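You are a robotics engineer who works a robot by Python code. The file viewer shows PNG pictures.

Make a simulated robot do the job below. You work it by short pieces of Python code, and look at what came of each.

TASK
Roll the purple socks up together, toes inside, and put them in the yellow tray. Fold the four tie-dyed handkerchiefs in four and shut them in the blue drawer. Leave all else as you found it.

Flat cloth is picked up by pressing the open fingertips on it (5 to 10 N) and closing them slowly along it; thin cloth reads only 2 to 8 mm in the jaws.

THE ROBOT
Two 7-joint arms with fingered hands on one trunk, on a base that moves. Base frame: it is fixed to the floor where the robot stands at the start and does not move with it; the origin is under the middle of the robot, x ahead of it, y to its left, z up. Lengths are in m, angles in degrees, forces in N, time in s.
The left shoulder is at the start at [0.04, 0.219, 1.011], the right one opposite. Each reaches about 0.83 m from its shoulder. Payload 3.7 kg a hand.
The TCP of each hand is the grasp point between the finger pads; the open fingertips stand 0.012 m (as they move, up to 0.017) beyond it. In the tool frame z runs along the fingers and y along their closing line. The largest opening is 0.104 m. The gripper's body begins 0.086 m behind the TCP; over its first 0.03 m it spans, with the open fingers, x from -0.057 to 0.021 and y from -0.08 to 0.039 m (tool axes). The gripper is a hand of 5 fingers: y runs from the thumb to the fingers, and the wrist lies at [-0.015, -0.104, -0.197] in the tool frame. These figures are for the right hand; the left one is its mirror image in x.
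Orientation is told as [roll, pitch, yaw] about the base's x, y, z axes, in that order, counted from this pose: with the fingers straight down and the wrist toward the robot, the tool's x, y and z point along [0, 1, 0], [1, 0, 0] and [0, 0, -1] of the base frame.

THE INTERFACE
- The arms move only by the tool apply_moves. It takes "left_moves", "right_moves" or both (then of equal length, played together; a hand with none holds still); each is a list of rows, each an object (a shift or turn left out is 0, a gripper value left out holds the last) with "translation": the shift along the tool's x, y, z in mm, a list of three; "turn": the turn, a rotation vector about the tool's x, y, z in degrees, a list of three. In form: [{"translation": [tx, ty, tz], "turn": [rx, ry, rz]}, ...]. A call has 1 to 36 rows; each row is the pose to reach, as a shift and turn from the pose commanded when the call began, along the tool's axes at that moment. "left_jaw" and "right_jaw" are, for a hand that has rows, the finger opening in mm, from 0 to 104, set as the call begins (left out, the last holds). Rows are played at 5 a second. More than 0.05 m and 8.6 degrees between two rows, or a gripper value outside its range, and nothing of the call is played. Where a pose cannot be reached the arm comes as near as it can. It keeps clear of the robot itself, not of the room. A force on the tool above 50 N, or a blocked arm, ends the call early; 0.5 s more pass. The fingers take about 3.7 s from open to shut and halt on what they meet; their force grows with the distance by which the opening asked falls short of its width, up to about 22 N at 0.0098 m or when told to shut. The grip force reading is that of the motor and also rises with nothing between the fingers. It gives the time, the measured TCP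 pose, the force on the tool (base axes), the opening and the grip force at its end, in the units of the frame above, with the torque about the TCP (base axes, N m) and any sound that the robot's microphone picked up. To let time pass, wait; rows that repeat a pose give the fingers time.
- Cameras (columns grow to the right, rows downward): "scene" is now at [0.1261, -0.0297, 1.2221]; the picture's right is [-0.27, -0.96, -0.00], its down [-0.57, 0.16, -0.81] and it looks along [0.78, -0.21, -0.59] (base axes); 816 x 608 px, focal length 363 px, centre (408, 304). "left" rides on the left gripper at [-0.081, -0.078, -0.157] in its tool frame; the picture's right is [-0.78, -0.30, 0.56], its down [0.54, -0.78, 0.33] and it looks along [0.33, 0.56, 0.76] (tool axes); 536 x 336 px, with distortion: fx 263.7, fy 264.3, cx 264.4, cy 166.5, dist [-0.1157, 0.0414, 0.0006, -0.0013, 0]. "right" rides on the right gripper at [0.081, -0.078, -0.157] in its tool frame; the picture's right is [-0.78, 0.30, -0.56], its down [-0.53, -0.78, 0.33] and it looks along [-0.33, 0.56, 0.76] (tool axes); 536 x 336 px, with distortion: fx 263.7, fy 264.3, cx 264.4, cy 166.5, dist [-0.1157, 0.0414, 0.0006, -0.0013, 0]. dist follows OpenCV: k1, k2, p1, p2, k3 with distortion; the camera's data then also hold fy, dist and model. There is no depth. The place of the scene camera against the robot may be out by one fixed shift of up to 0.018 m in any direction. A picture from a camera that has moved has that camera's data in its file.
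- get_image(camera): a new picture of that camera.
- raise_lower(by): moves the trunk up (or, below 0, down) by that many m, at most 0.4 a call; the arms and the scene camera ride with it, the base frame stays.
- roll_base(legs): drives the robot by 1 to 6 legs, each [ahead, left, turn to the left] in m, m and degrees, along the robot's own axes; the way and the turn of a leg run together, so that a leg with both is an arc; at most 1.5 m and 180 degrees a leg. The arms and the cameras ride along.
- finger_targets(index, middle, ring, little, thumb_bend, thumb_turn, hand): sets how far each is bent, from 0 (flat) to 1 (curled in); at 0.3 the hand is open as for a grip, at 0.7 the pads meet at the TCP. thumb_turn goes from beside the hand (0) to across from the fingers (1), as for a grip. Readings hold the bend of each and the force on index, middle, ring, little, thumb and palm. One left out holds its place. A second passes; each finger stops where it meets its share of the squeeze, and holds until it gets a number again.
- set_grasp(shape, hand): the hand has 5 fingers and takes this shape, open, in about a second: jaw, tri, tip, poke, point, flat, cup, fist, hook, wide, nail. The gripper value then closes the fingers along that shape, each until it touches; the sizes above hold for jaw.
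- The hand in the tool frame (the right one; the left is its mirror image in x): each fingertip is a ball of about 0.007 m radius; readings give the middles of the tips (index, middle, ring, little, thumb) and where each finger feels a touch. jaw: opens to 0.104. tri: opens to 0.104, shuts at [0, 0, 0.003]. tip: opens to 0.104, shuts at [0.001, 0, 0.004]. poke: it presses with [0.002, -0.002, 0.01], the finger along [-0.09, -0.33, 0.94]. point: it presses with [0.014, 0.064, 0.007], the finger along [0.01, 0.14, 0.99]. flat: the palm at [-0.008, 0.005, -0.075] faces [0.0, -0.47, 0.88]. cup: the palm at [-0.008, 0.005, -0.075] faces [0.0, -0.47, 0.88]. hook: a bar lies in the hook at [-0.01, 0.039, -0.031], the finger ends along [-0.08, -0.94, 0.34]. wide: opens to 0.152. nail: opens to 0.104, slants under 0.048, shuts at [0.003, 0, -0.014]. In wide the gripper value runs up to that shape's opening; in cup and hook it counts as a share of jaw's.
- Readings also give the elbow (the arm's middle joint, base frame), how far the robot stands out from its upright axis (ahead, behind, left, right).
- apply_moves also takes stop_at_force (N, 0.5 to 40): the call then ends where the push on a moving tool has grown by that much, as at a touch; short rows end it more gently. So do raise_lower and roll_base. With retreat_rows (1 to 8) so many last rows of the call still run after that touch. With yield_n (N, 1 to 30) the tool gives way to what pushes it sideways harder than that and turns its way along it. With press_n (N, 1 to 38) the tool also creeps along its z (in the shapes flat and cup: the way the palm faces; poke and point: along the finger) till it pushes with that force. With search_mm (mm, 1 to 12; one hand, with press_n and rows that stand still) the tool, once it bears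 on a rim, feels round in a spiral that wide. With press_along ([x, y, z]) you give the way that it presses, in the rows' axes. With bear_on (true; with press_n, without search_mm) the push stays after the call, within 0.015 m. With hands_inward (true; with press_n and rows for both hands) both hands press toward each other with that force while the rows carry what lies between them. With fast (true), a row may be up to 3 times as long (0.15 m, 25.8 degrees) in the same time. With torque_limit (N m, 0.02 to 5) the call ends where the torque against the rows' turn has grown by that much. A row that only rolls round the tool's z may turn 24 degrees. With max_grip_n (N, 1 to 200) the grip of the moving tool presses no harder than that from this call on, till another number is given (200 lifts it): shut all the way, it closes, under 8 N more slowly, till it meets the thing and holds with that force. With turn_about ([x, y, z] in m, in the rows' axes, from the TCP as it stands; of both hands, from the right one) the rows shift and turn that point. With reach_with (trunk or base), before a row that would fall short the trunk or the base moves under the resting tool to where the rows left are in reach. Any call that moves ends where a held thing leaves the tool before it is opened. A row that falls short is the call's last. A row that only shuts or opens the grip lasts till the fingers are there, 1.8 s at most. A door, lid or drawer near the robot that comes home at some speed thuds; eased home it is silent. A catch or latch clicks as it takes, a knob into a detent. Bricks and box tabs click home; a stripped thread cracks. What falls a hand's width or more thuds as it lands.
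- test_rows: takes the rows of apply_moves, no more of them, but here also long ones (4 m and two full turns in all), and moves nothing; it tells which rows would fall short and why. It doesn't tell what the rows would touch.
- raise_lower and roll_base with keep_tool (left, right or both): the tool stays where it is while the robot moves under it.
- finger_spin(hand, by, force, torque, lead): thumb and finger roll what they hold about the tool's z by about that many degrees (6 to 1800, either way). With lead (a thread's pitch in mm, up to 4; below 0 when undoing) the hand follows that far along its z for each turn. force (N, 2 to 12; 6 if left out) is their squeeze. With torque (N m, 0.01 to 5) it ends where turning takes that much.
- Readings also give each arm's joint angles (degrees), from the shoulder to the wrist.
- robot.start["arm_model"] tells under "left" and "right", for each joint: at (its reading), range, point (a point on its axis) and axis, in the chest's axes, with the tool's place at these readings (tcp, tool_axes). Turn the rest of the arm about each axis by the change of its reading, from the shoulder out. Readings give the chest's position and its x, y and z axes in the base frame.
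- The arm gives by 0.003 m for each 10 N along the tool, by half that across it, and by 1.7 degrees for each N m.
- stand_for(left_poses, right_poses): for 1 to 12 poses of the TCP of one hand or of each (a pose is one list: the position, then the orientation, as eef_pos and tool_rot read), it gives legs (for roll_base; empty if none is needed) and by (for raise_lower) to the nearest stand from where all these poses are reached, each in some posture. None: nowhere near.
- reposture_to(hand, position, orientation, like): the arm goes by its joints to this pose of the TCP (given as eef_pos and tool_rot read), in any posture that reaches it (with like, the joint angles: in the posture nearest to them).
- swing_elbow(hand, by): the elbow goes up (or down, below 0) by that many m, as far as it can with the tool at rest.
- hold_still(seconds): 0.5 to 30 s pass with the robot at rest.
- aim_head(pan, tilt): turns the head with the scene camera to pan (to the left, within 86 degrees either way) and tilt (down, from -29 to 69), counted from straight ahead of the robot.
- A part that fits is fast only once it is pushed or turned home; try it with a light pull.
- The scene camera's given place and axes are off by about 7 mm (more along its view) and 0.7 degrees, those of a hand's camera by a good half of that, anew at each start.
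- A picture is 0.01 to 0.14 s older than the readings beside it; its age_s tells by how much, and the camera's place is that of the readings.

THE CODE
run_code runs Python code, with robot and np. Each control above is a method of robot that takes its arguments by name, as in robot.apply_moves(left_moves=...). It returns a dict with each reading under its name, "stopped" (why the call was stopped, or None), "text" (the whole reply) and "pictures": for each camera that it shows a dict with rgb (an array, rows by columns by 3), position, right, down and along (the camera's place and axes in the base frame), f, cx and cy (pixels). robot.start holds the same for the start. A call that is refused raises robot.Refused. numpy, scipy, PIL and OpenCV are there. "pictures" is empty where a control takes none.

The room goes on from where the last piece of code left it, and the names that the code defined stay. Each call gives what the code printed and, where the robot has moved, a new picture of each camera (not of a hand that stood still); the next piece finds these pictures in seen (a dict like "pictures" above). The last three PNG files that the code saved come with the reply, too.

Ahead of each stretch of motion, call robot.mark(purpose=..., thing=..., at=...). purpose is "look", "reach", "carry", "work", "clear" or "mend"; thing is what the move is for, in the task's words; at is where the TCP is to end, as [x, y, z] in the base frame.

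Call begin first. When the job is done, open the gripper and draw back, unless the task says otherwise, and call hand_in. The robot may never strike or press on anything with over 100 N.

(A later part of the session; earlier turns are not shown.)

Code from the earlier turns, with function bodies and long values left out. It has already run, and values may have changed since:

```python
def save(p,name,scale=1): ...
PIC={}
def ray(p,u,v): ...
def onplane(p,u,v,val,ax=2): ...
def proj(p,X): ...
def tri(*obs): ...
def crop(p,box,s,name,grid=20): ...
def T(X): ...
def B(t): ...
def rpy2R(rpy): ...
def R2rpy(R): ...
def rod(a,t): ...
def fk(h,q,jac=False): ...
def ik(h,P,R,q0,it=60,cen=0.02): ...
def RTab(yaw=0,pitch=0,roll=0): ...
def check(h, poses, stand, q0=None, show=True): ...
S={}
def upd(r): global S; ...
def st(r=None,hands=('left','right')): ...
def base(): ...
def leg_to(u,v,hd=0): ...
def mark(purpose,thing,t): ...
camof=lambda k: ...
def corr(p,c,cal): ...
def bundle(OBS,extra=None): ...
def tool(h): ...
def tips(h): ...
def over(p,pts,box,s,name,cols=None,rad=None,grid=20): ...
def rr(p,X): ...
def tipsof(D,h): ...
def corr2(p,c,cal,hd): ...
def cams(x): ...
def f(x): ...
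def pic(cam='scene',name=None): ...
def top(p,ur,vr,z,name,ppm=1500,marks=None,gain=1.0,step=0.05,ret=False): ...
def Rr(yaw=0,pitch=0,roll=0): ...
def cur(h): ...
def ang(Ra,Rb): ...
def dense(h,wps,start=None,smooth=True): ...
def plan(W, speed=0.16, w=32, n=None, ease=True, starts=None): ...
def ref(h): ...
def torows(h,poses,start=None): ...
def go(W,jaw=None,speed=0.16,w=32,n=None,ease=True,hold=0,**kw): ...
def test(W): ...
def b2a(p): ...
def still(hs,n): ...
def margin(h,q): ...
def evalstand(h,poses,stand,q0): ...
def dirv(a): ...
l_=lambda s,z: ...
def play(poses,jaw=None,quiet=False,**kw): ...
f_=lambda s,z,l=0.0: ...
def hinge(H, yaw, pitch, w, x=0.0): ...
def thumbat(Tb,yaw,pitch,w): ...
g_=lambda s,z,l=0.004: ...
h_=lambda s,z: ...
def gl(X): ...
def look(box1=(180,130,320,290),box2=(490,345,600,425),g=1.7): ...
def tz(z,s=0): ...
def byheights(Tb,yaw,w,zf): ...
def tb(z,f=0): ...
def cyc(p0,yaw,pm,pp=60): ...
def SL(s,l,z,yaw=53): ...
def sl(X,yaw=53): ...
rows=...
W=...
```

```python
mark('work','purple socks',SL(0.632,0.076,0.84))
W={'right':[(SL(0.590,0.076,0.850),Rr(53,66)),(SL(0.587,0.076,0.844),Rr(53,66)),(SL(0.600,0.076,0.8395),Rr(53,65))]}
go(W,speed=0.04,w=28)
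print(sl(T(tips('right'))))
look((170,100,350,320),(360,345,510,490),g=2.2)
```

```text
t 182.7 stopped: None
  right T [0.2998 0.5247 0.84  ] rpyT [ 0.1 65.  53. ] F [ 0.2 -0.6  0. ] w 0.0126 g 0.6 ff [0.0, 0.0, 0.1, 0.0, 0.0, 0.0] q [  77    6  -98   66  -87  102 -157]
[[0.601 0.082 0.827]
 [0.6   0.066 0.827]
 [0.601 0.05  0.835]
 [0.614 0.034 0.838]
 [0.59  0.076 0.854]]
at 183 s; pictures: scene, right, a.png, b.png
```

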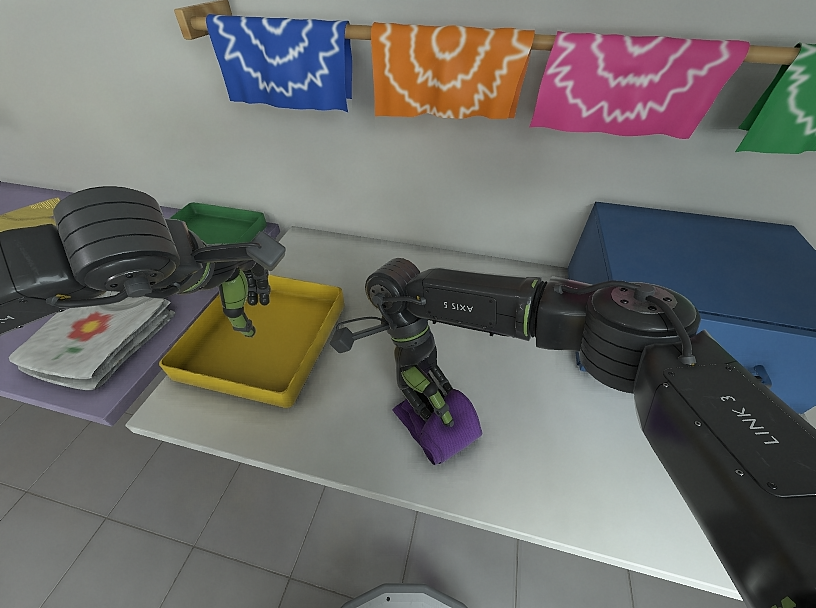

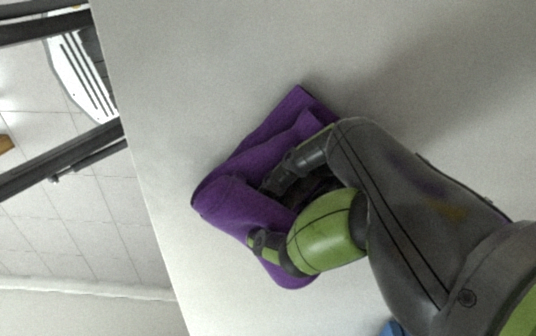

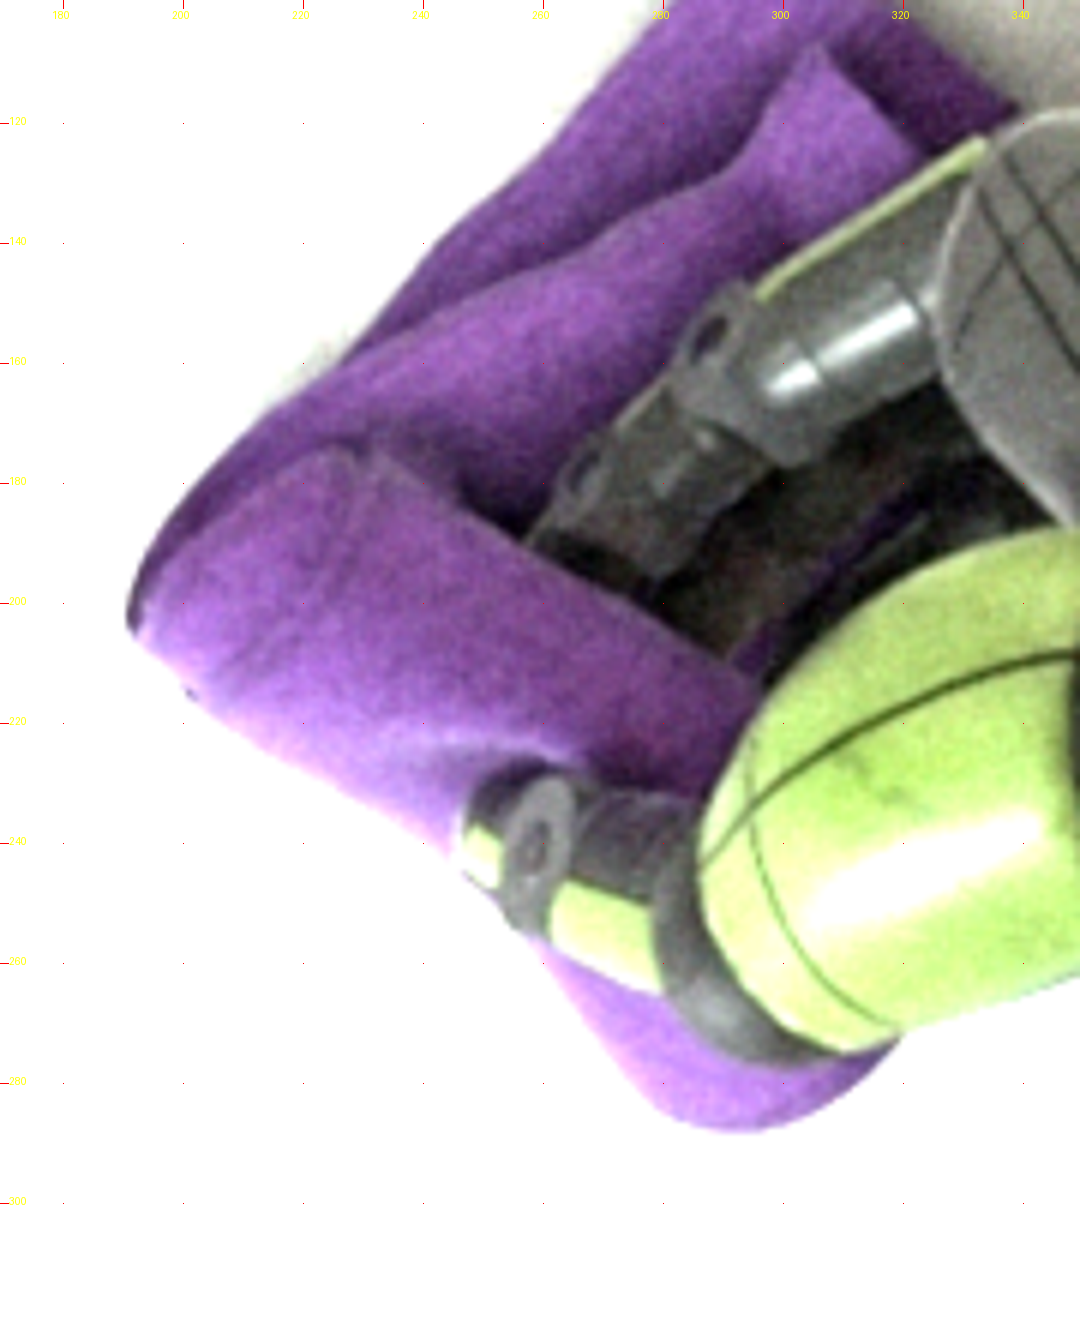

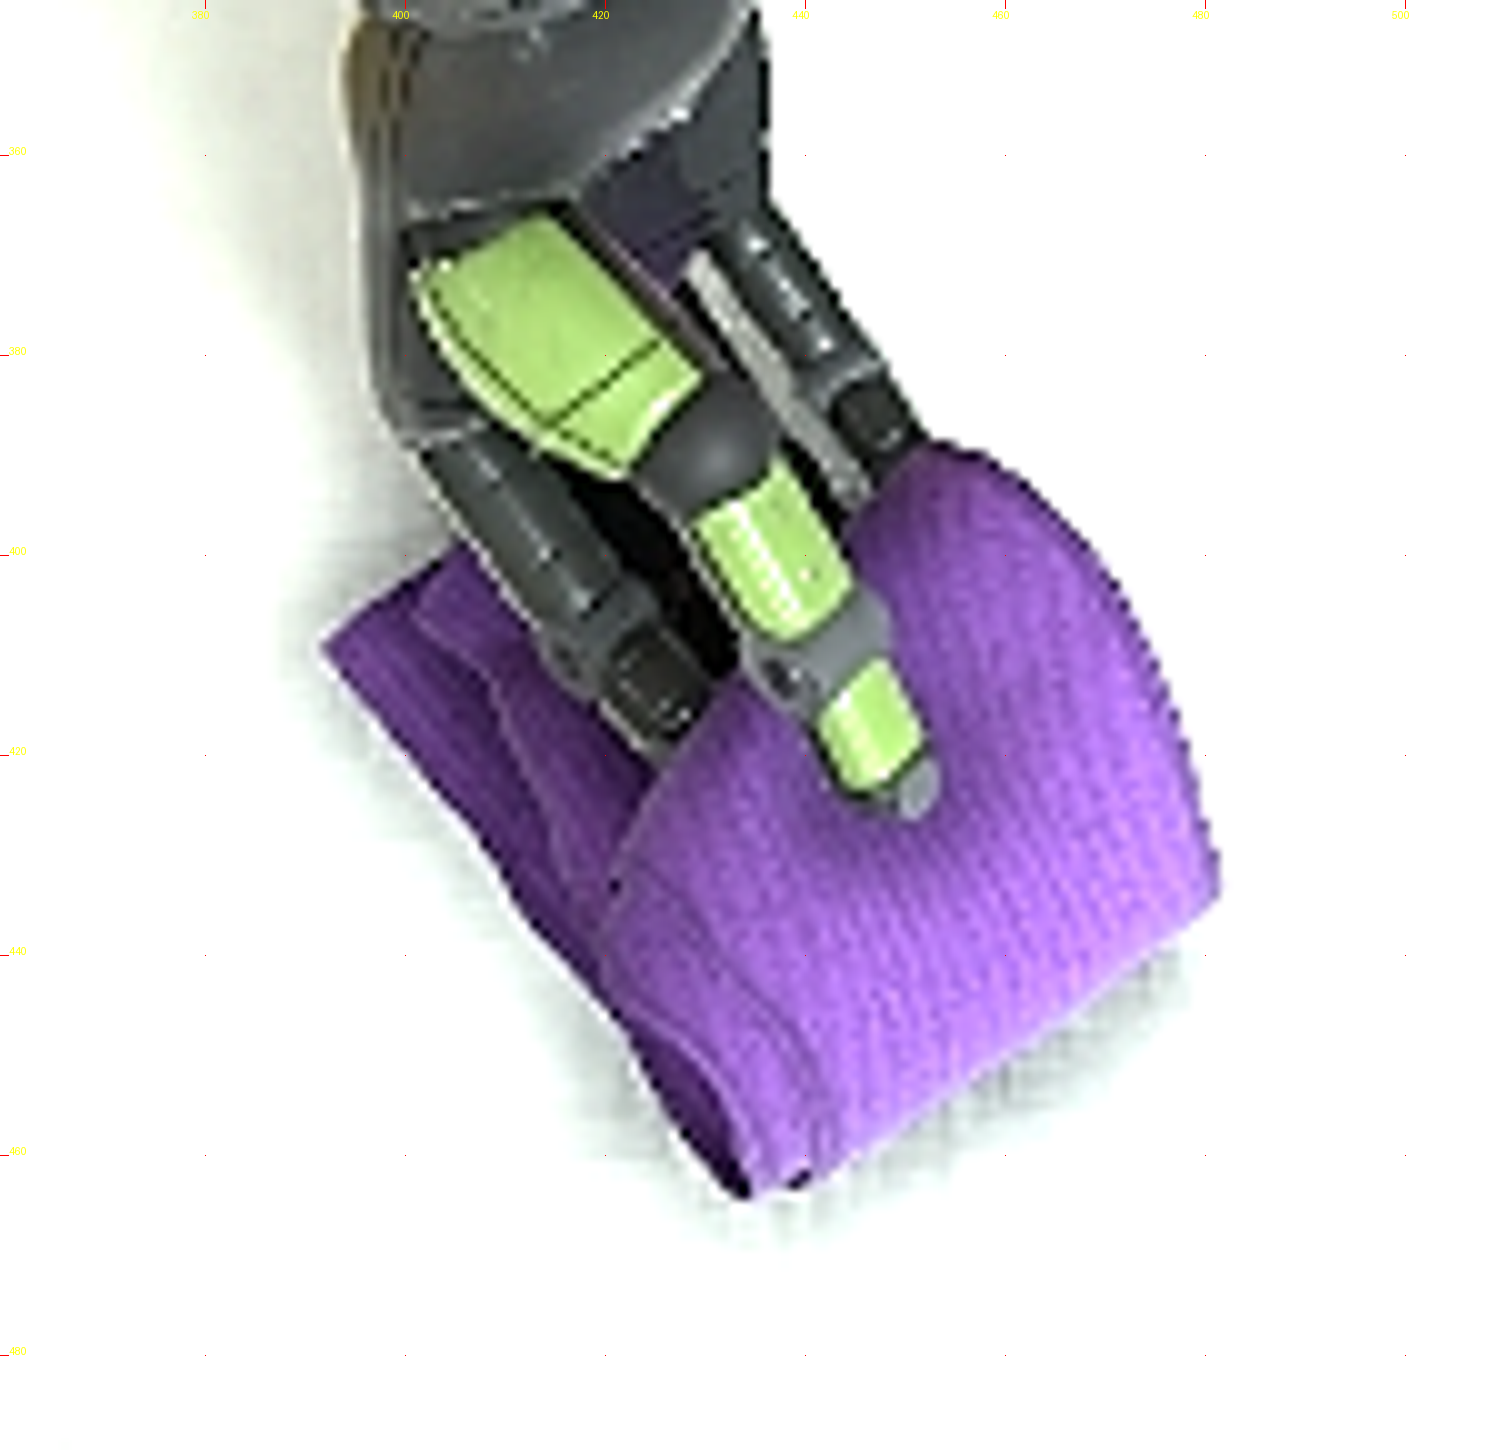

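```python
mark('work','purple socks',SL(0.635,0.076,0.842))
rows=[thumbat(SL(s,0.076,z),53,p_,w) for s,z,p_,w in[(0.592,0.853,58,15),(0.595,0.851,50,18),(0.598,0.849,42,21)]]
play({'right':rows},jaw={'right':22},quiet=True)
rows=[thumbat(SL(s,0.076,z),53,p_,w) for s,z,p_,w in[(0.601,0.847,34,26),(0.604,0.845,26,31),(0.606,0.843,18,36),(0.608,0.841,11,41),(0.609,0.840,5,46),(0.609,0.839,0,50)]]
play({'right':rows},jaw={'right':52},quiet=True)
mark('reach','purple socks',SL(0.578,0.076,0.872))
rows=[thumbat(SL(s,l,z),53,p_,w) for s,l,z,p_,w in[(0.609,0.076,0.849,-2,56),(0.607,0.076,0.862,-4,61),(0.598,0.076,0.872,-7,66),(0.582,0.076,0.875,-10,70),(0.564,0.076,0.873,-13,70),(0.548,0.076,0.868,-16,70),(0.539,0.076,0.860,-18,70),(0.536,0.076,0.853,-19,70)]]
play({'right':rows},jaw={'right':70})
print(sl(T(tips('right'))), T(S['right_elbow']))
look((170,100,350,320),(360,345,510,490),g=2.0)
```

```text
t 188.1 stopped: None
  right T [0.2853 0.5046 0.8694] rpyT [  0.  -18.9  53.3] F [-0.7  0.1  0.2] w 0.0706 g 0.0 ff [0.0, 0.1, 0.0, 0.0, 0.0, 0.0] q [  32   54  -63  139 -163   53 -135]
[[0.615 0.082 0.88 ]
 [0.616 0.065 0.879]
 [0.614 0.049 0.883]
 [0.613 0.034 0.896]
 [0.535 0.075 0.853]] [0.1708 0.0739 0.998 ]
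at 188 s; pictures: scene, right, a.png, b.png
```

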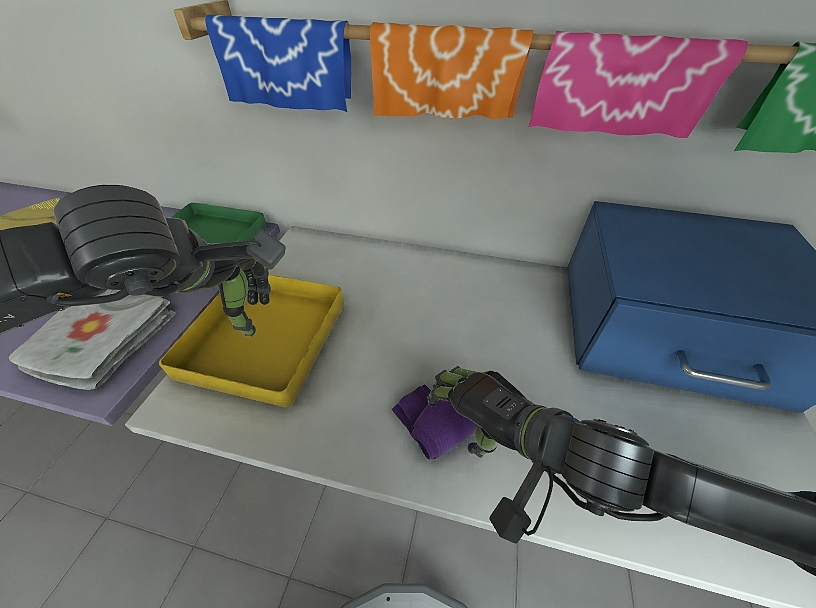

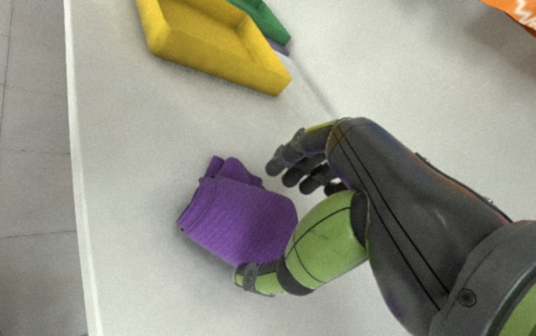

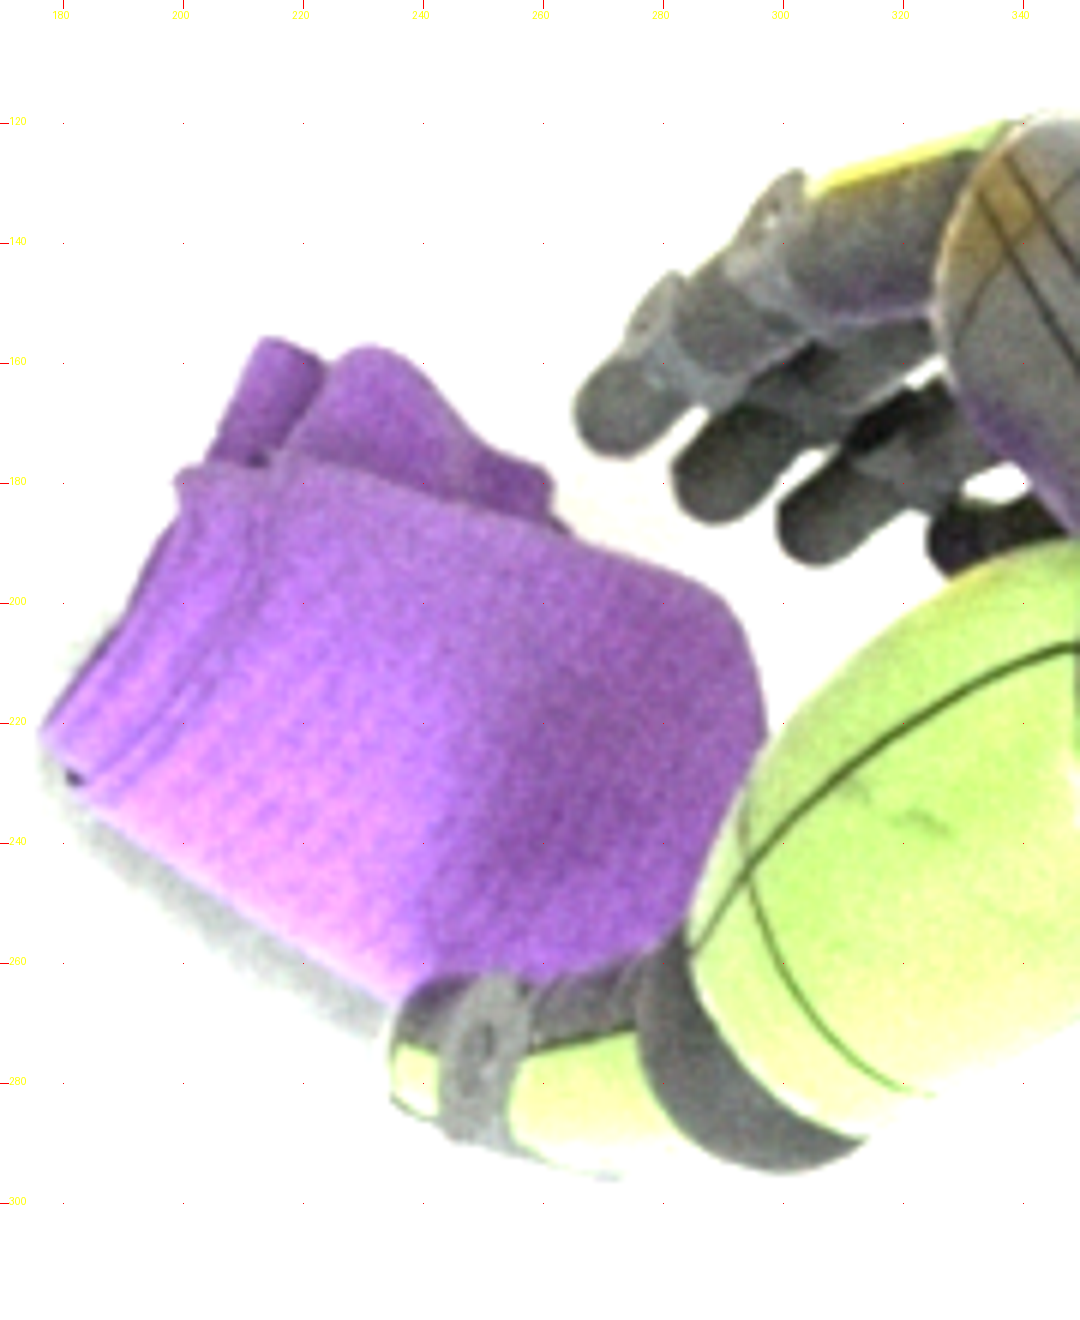

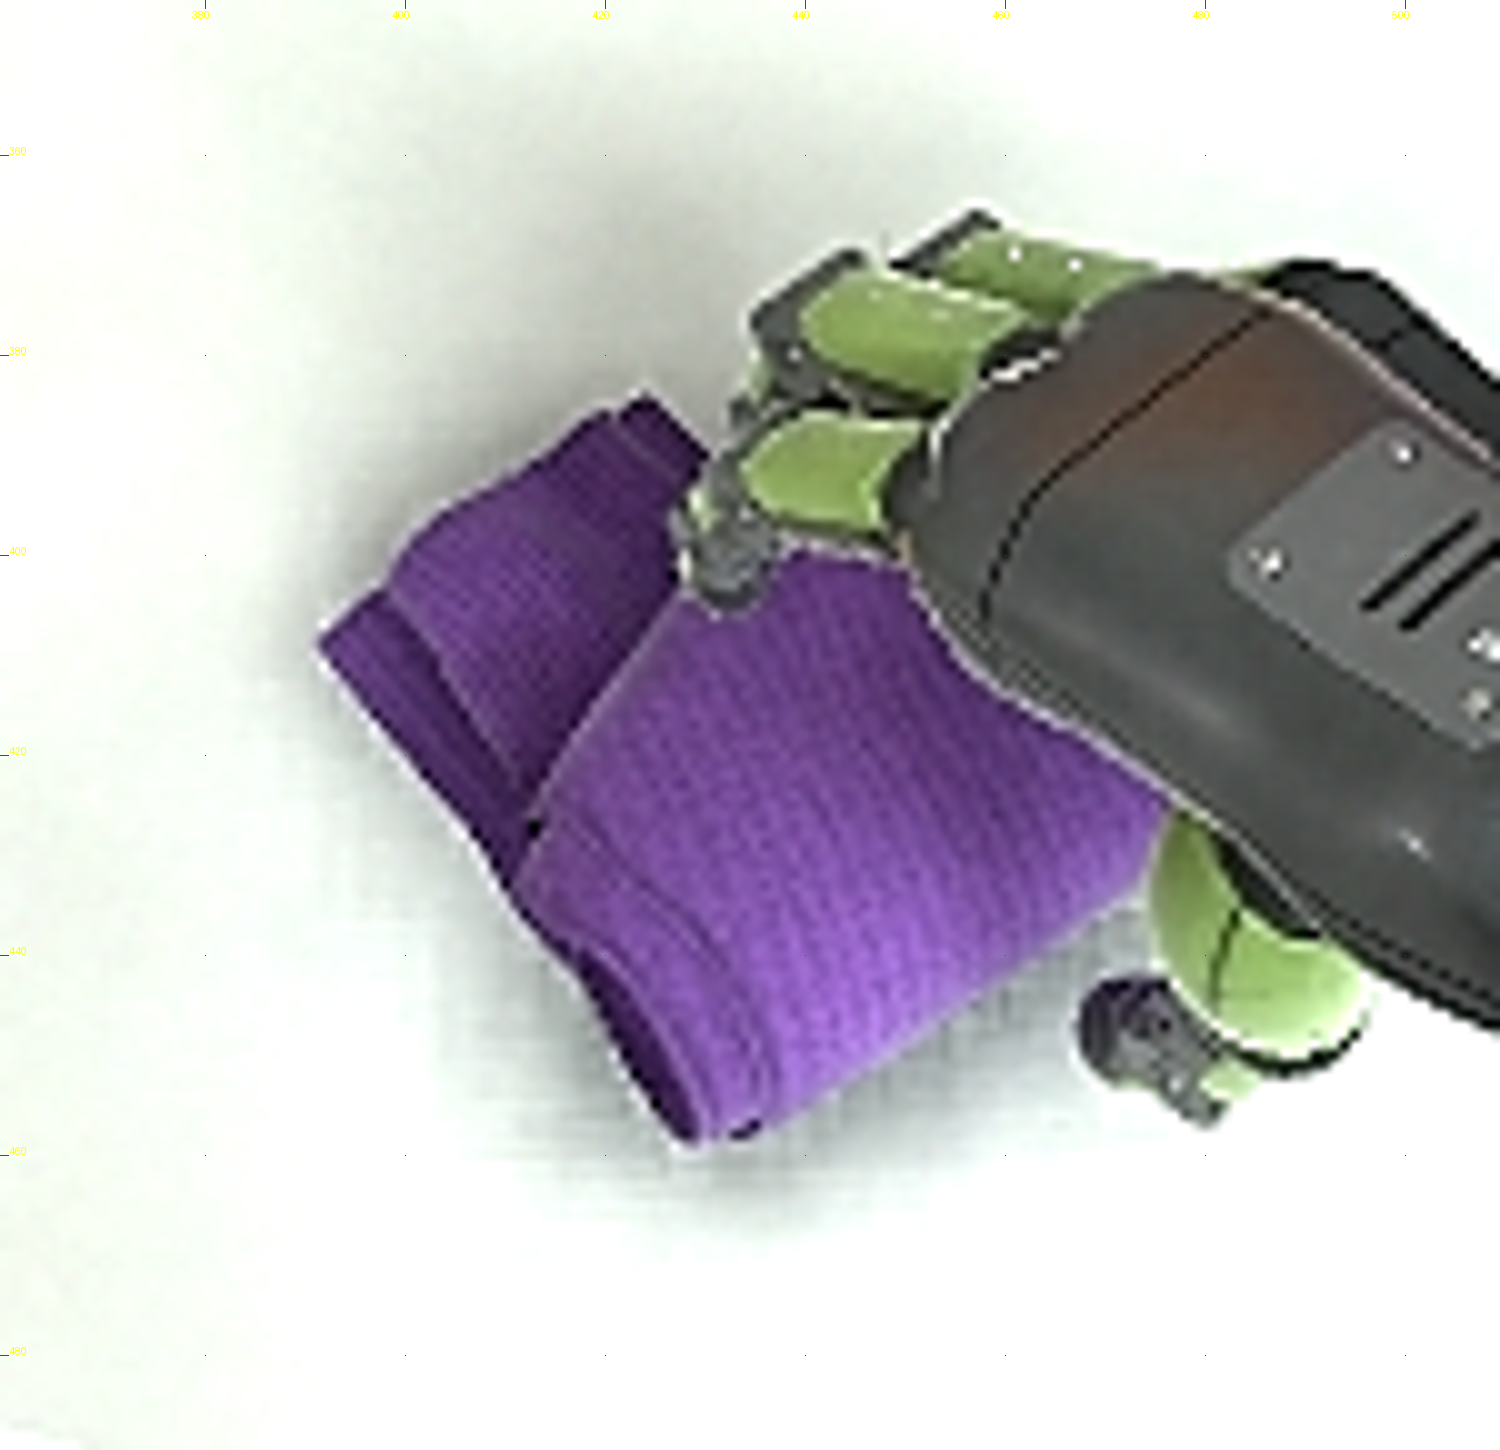

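```python
for a,b in [((413,426),(213,175)),((429,458),(176,222)),((392,408),(214,156))]:
    X,e=tri((PIC['sx'],*a),(PIC['rx'],*b));print(sl(T(X)),e)
for z in(0.835,0.845):
    print(z,'front r',sl(np.array([T(onplane(PIC['rx'],*b,z)) for b in[(218,175),(245,182),(271,191),(288,198)]]))[:,:2].tolist(),'s',sl(np.array([T(onplane(PIC['sx'],*b,z)) for b in[(413,426),(420,415),(427,405)]]))[:,:2].tolist())
for z in(0.812,0.82):
    print(z,'rear r',sl(np.array([T(onplane(PIC['rx'],*b,z)) for b in[(183,233),(200,245),(217,256),(234,267)]]))[:,:2].tolist(),'s',sl(np.array([T(onplane(PIC['sx'],*b,z)) for b in[(435,457),(455,444),(474,432)]]))[:,:2].tolist())
top('sx',(0.2,0.6),(0.70,1.10),0.85,'a.png',ppm=2200,gain=1.3,step=0.05)
q0=np.array(S['right_joint angles'])
def traypos(c,yaw):
    dd=dirv(yaw);c=np.array([c[0],c[1],0])
    return [(c+[0,0,0.95],Rr(yaw,-5)),(c+[0,0,0.85],Rr(yaw,0)),(c+[0,0,0.856],Rr(yaw,35)),(c+[0,0,0.845],Rr(yaw,64)),(c+0.035*dd+[0,0,0.85],Rr(yaw,0))]
res=[]
for u in(-0.06,-0.02):
  for v in(0.80,0.86,0.92):
    for hd in(0,14):
      for yaw in(15,30,42):
        m=evalstand('right',traypos((0.38,0.875),yaw),(u,v,1.16,hd),q0)
        res.append((min(m),u,v,hd,yaw,m))
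for r_ in sorted(res,reverse=True)[:12]: print(r_)
```

```text
[[0.62  0.115 0.833]] [0.0015, 0.0015]
[[0.573 0.123 0.814]] [0.0008, 0.0008]
[[0.677 0.114 0.804]] [0.0011, 0.0011]
0.835 front r [[0.622, 0.11], [0.634, 0.083], [0.644, 0.052], [0.649, 0.029]] s [[0.619, 0.117], [0.626, 0.097], [0.632, 0.077]]
0.845 front r [[0.611, 0.113], [0.622, 0.087], [0.632, 0.058], [0.637, 0.037]] s [[0.616, 0.121], [0.623, 0.101], [0.629, 0.081]]
0.812 rear r [[0.569, 0.114], [0.566, 0.097], [0.564, 0.08], [0.562, 0.063]] s [[0.569, 0.116], [0.564, 0.078], [0.559, 0.041]]
0.82 rear r [[0.564, 0.116], [0.561, 0.1], [0.559, 0.084], [0.557, 0.067]] s [[0.567, 0.118], [0.562, 0.081], [0.557, 0.045]]
(18, -0.06, 0.8, 14, 15, [22, 24, 37, 18, 26])
(17, -0.02, 0.86, 0, 15, [17, 22, 35, 18, 24])
(16, -0.02, 0.8, 14, 15, [16, 23, 38, 22, 25])
(15, -0.06, 0.92, 0, 15, [18, 21, 37, 15, 24])
(14, -0.02, 0.86, 0, 30, [17, 21, 34, 14, 24])
(14, -0.02, 0.8, 14, 42, [14, 20, 38, 16, 23])
(14, -0.02, 0.8, 14, 30, [14, 19, 38, 18, 22])
(14, -0.06, 0.8, 14, 30, [20, 21, 38, 14, 25])
(13, -0.06, 0.86, 14, 30, [13, 19, 37, 17, 23])
(13, -0.06, 0.86, 14, 15, [13, 19, 37, 20, 22])
(11, -0.02, 0.92, 0, 30, [11, 19, 37, 17, 23])
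(11, -0.06, 0.86, 14, 42, [14, 22, 30, 11, 27])
at 188 s; pictures: a.png
```

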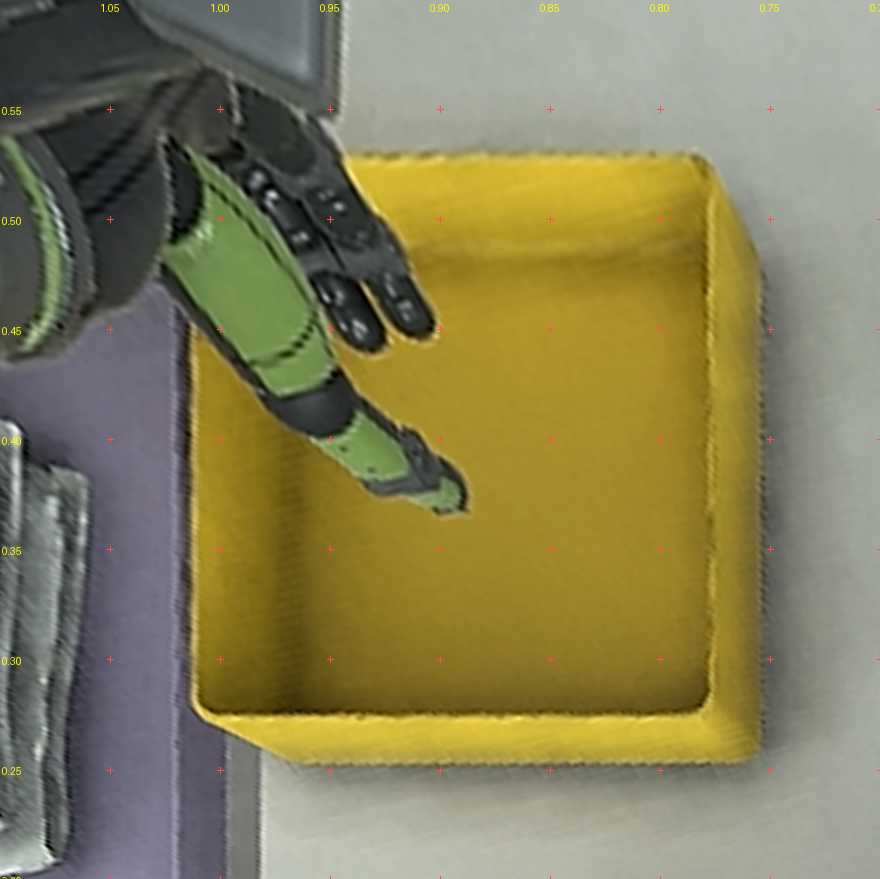

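```python
mark('reach','purple socks',SL(0.60,0.074,0.823))
go({'right':[thumbat(SL(0.539,0.075,0.828),53,-21,70),thumbat(SL(0.544,0.075,0.8150),53,-21,70)]},speed=0.06,quiet=True)
rows=[thumbat(SL(s,0.075,z),53,p_,w) for s,z,p_,w in[(0.548,0.8148,-21,64),(0.553,0.8145,-21,57),(0.559,0.8145,-21,49),(0.566,0.8145,-21.5,41),(0.572,0.8145,-22,34),(0.577,0.8145,-23,28),(0.581,0.8145,-24,23),(0.585,0.815,-24,19),(0.587,0.8155,-24,17),(0.587,0.8155,-24,17)]]
play({'right':rows},jaw={'right':18})
print(sl(T(tips('right'))), T(S['right_elbow']))
mark('carry','purple socks',SL(0.605,0.08,0.885))
go({'right':[(SL(0.602,0.075,0.845),Rr(53,-20)),(SL(0.605,0.08,0.885),Rr(51,-10))]},speed=0.08)
look((170,100,350,320),(360,345,510,490),g=2.0)
```

```text
t 192.1 stopped: None
  right T [0.3009 0.5246 0.8264] rpyT [ -0.3 -24.   53.3] F [-1.5 -1.1  4.9] w 0.0129 g 0.6 ff [0.0, 0.0, 0.1, 0.0, 0.0, 0.0] q [   6   39  -40  129 -164   45 -160]
[[0.614 0.082 0.827]
 [0.614 0.065 0.828]
 [0.606 0.048 0.829]
 [0.602 0.033 0.841]
 [0.584 0.075 0.816]] [0.0869 0.1126 0.9101]
t 193.6 stopped: None
  right T [0.2995 0.5311 0.8846] rpyT [ 0.  -9.9 50.9] F [-0.2 -0.1 -0.1] w 0.0112 g 0.3 ff [0.1, 0.0, 0.0, 0.0, 0.0, 0.0] q [  28   35  -46  134 -152   78 -151]
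at 194 s; pictures: scene, right, a.png, b.png
```

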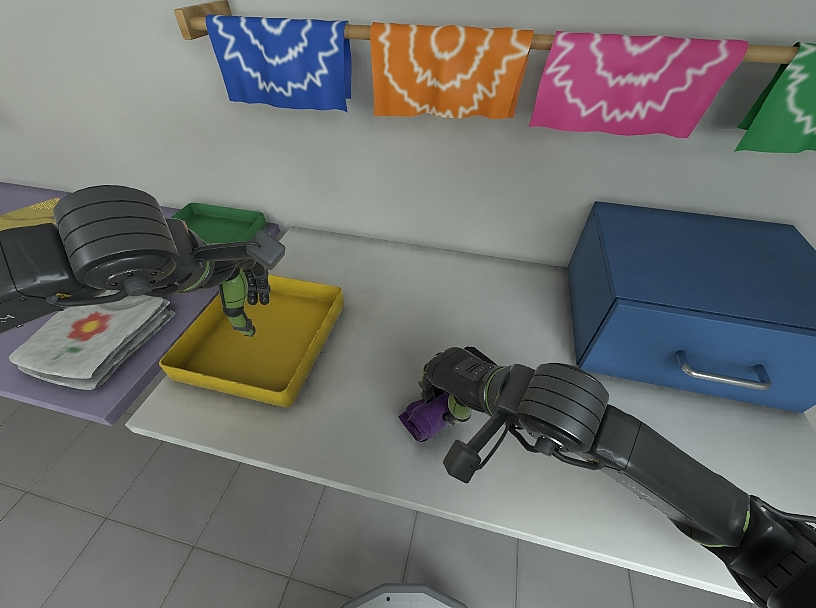

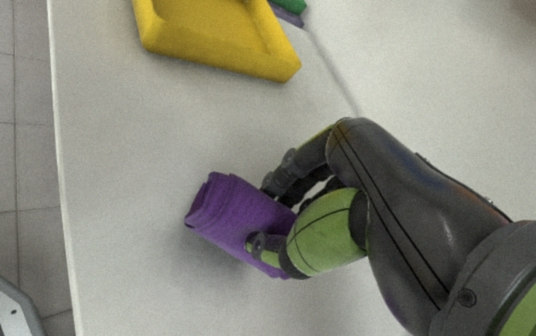

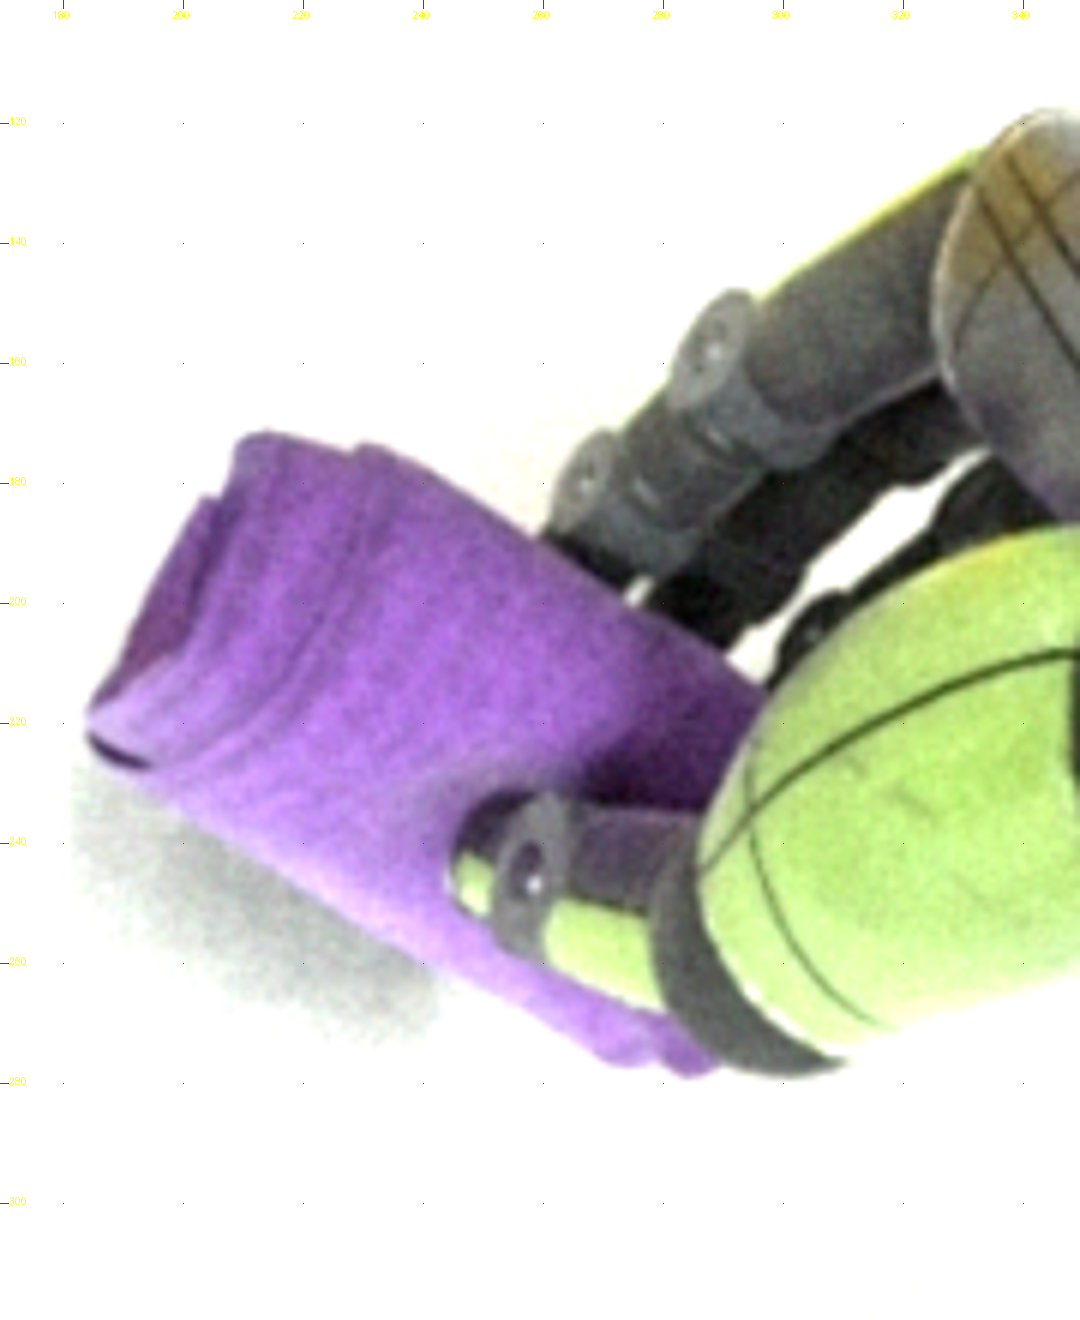

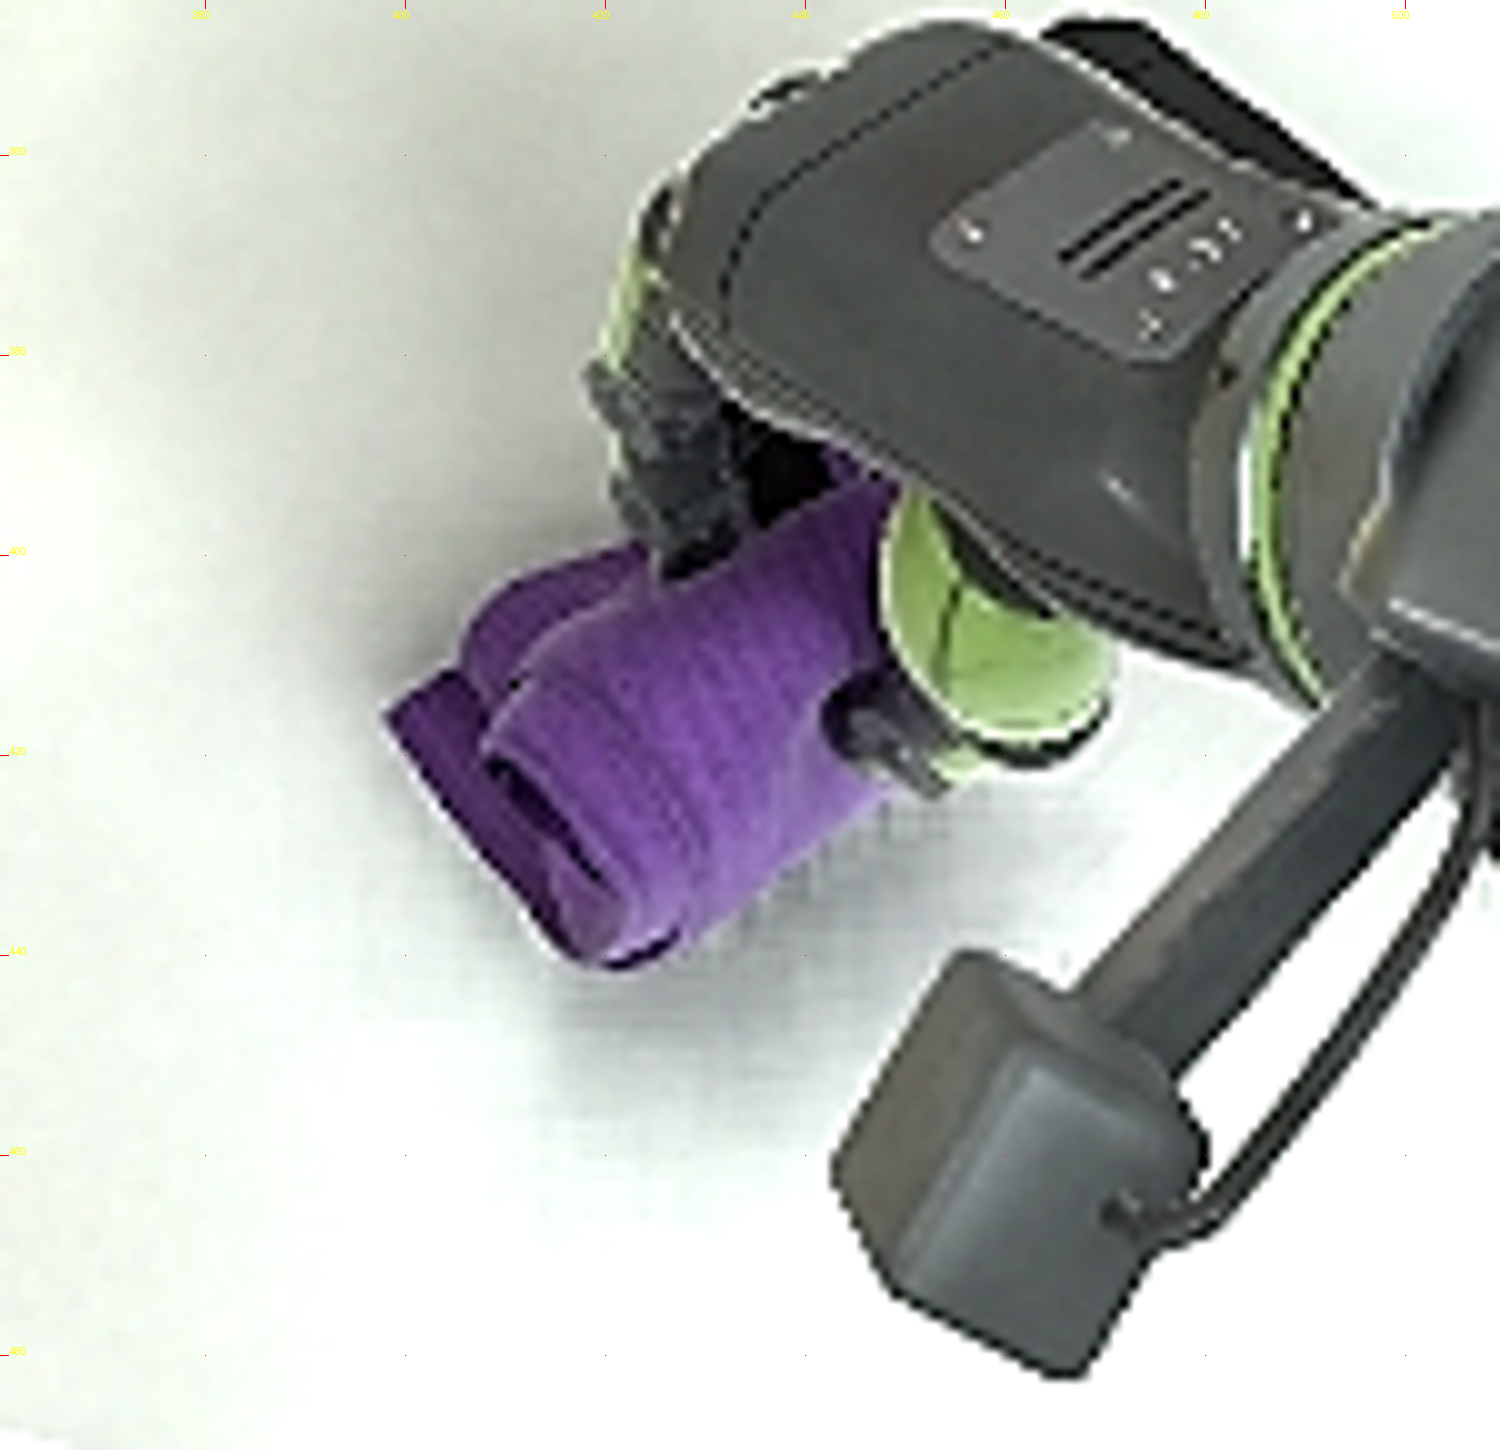

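```python
mark('carry','purple socks',(0.39,0.885,0.96))
W={'right':[(SL(0.625,0.10,0.965),Rr(46,-8))],'left':[((0.265,0.885,1.14),Rr(13.8,-20))]}
test(W)
go(W,speed=0.16)
r=upd(robot.roll_base(legs=[leg_to(-0.03,0.86,0)])); CMD={}
print([l for l in r['text'].split('\n') if not l.startswith(('left_','right_'))]); st(); print(base())
p=pic('scene','s_tray'); q=pic('right','r_tray'); pl=pic('left','l_tray')
top('s_tray',(0.2,0.6),(0.70,1.10),0.85,'a.png',ppm=2200,gain=1.3,step=0.05,marks=[cur('right')[0]])
top('r_tray',(0.2,0.6),(0.70,1.10),0.85,'b.png',ppm=2200,gain=1.3,step=0.05,marks=[cur('right')[0]])
```

```text
every row is in reach
left fingertips at the last pose, as now bent (base frame): [[0.596, 0.716, 1.145], [0.6, 0.733, 1.146], [0.601, 0.75, 1.149], [0.6, 0.764, 1.161], [0.546, 0.729, 1.127]]
right fingertips at the last pose, as now bent (base frame): [[0.489, 0.423, 0.963], [0.496, 0.407, 0.963], [0.496, 0.389, 0.965], [0.501, 0.375, 0.978], [0.463, 0.404, 0.959]]
t 196.3 stopped: None
  right T [0.2958 0.5595 0.9644] rpyT [ 0.  -8.2 46.3] F [-0.5 -0.2 -0.5] w 0.0112 g 0.2 ff [0.0, 0.0, 0.0, 0.1, 0.0, 0.0] q [  48   27  -50  135 -145   96 -138]
  left T [0.2651 0.8847 1.1392] rpyT [  0.  -19.9  13.8] F [-0.3 -0.   0.2] w 0.0399 g 0.1 ff [0.0, 0.0, 0.1, 0.0, 0.0, 0.0] q [  89   79  -57  133 -114   78 -127]
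['t: 199.5', 'trunk travel left (down, up): [-0.398, 0.073]', 'robot x, y, heading: [0.2861, 0.8125, -20.9]', 'stands out: [0.49, 0.34, 0.6, 0.42]', 'chest position: [0.2887, 0.8153, 1.1604]', 'chest axes: [[0.9331, -0.3596, -0.0013], [0.3596, 0.9331, -0.0015], [0.0018, 0.0009, 1.0]]', 'head pan, tilt: [0.1, 45.0]']
t 199.5 stopped: None
  left T [0.4057 1.1639 1.1396] rpyT [ -0.1 -19.8   0.4] F [0.1 0.  0.4] w 0.0399 g 0.0 ff [0.0, 0.0, 0.0, 0.0, 0.0, 0.1] q [  89   79  -57  133 -114   79 -127]
  right T [0.3603 0.8413 0.9647] rpyT [ 0.  -8.1 32.5] F [-0.1 -0.1 -0.8] w 0.0112 g 0.6 ff [0.0, 0.0, 0.0, 0.0, 0.0, 0.0] q [  48   27  -50  135 -145   96 -137]
(array([-0.0316,  0.8608]), 0.6000000000000014, 1.1604)
at 200 s; pictures: scene, right, left, a.png, b.png
```

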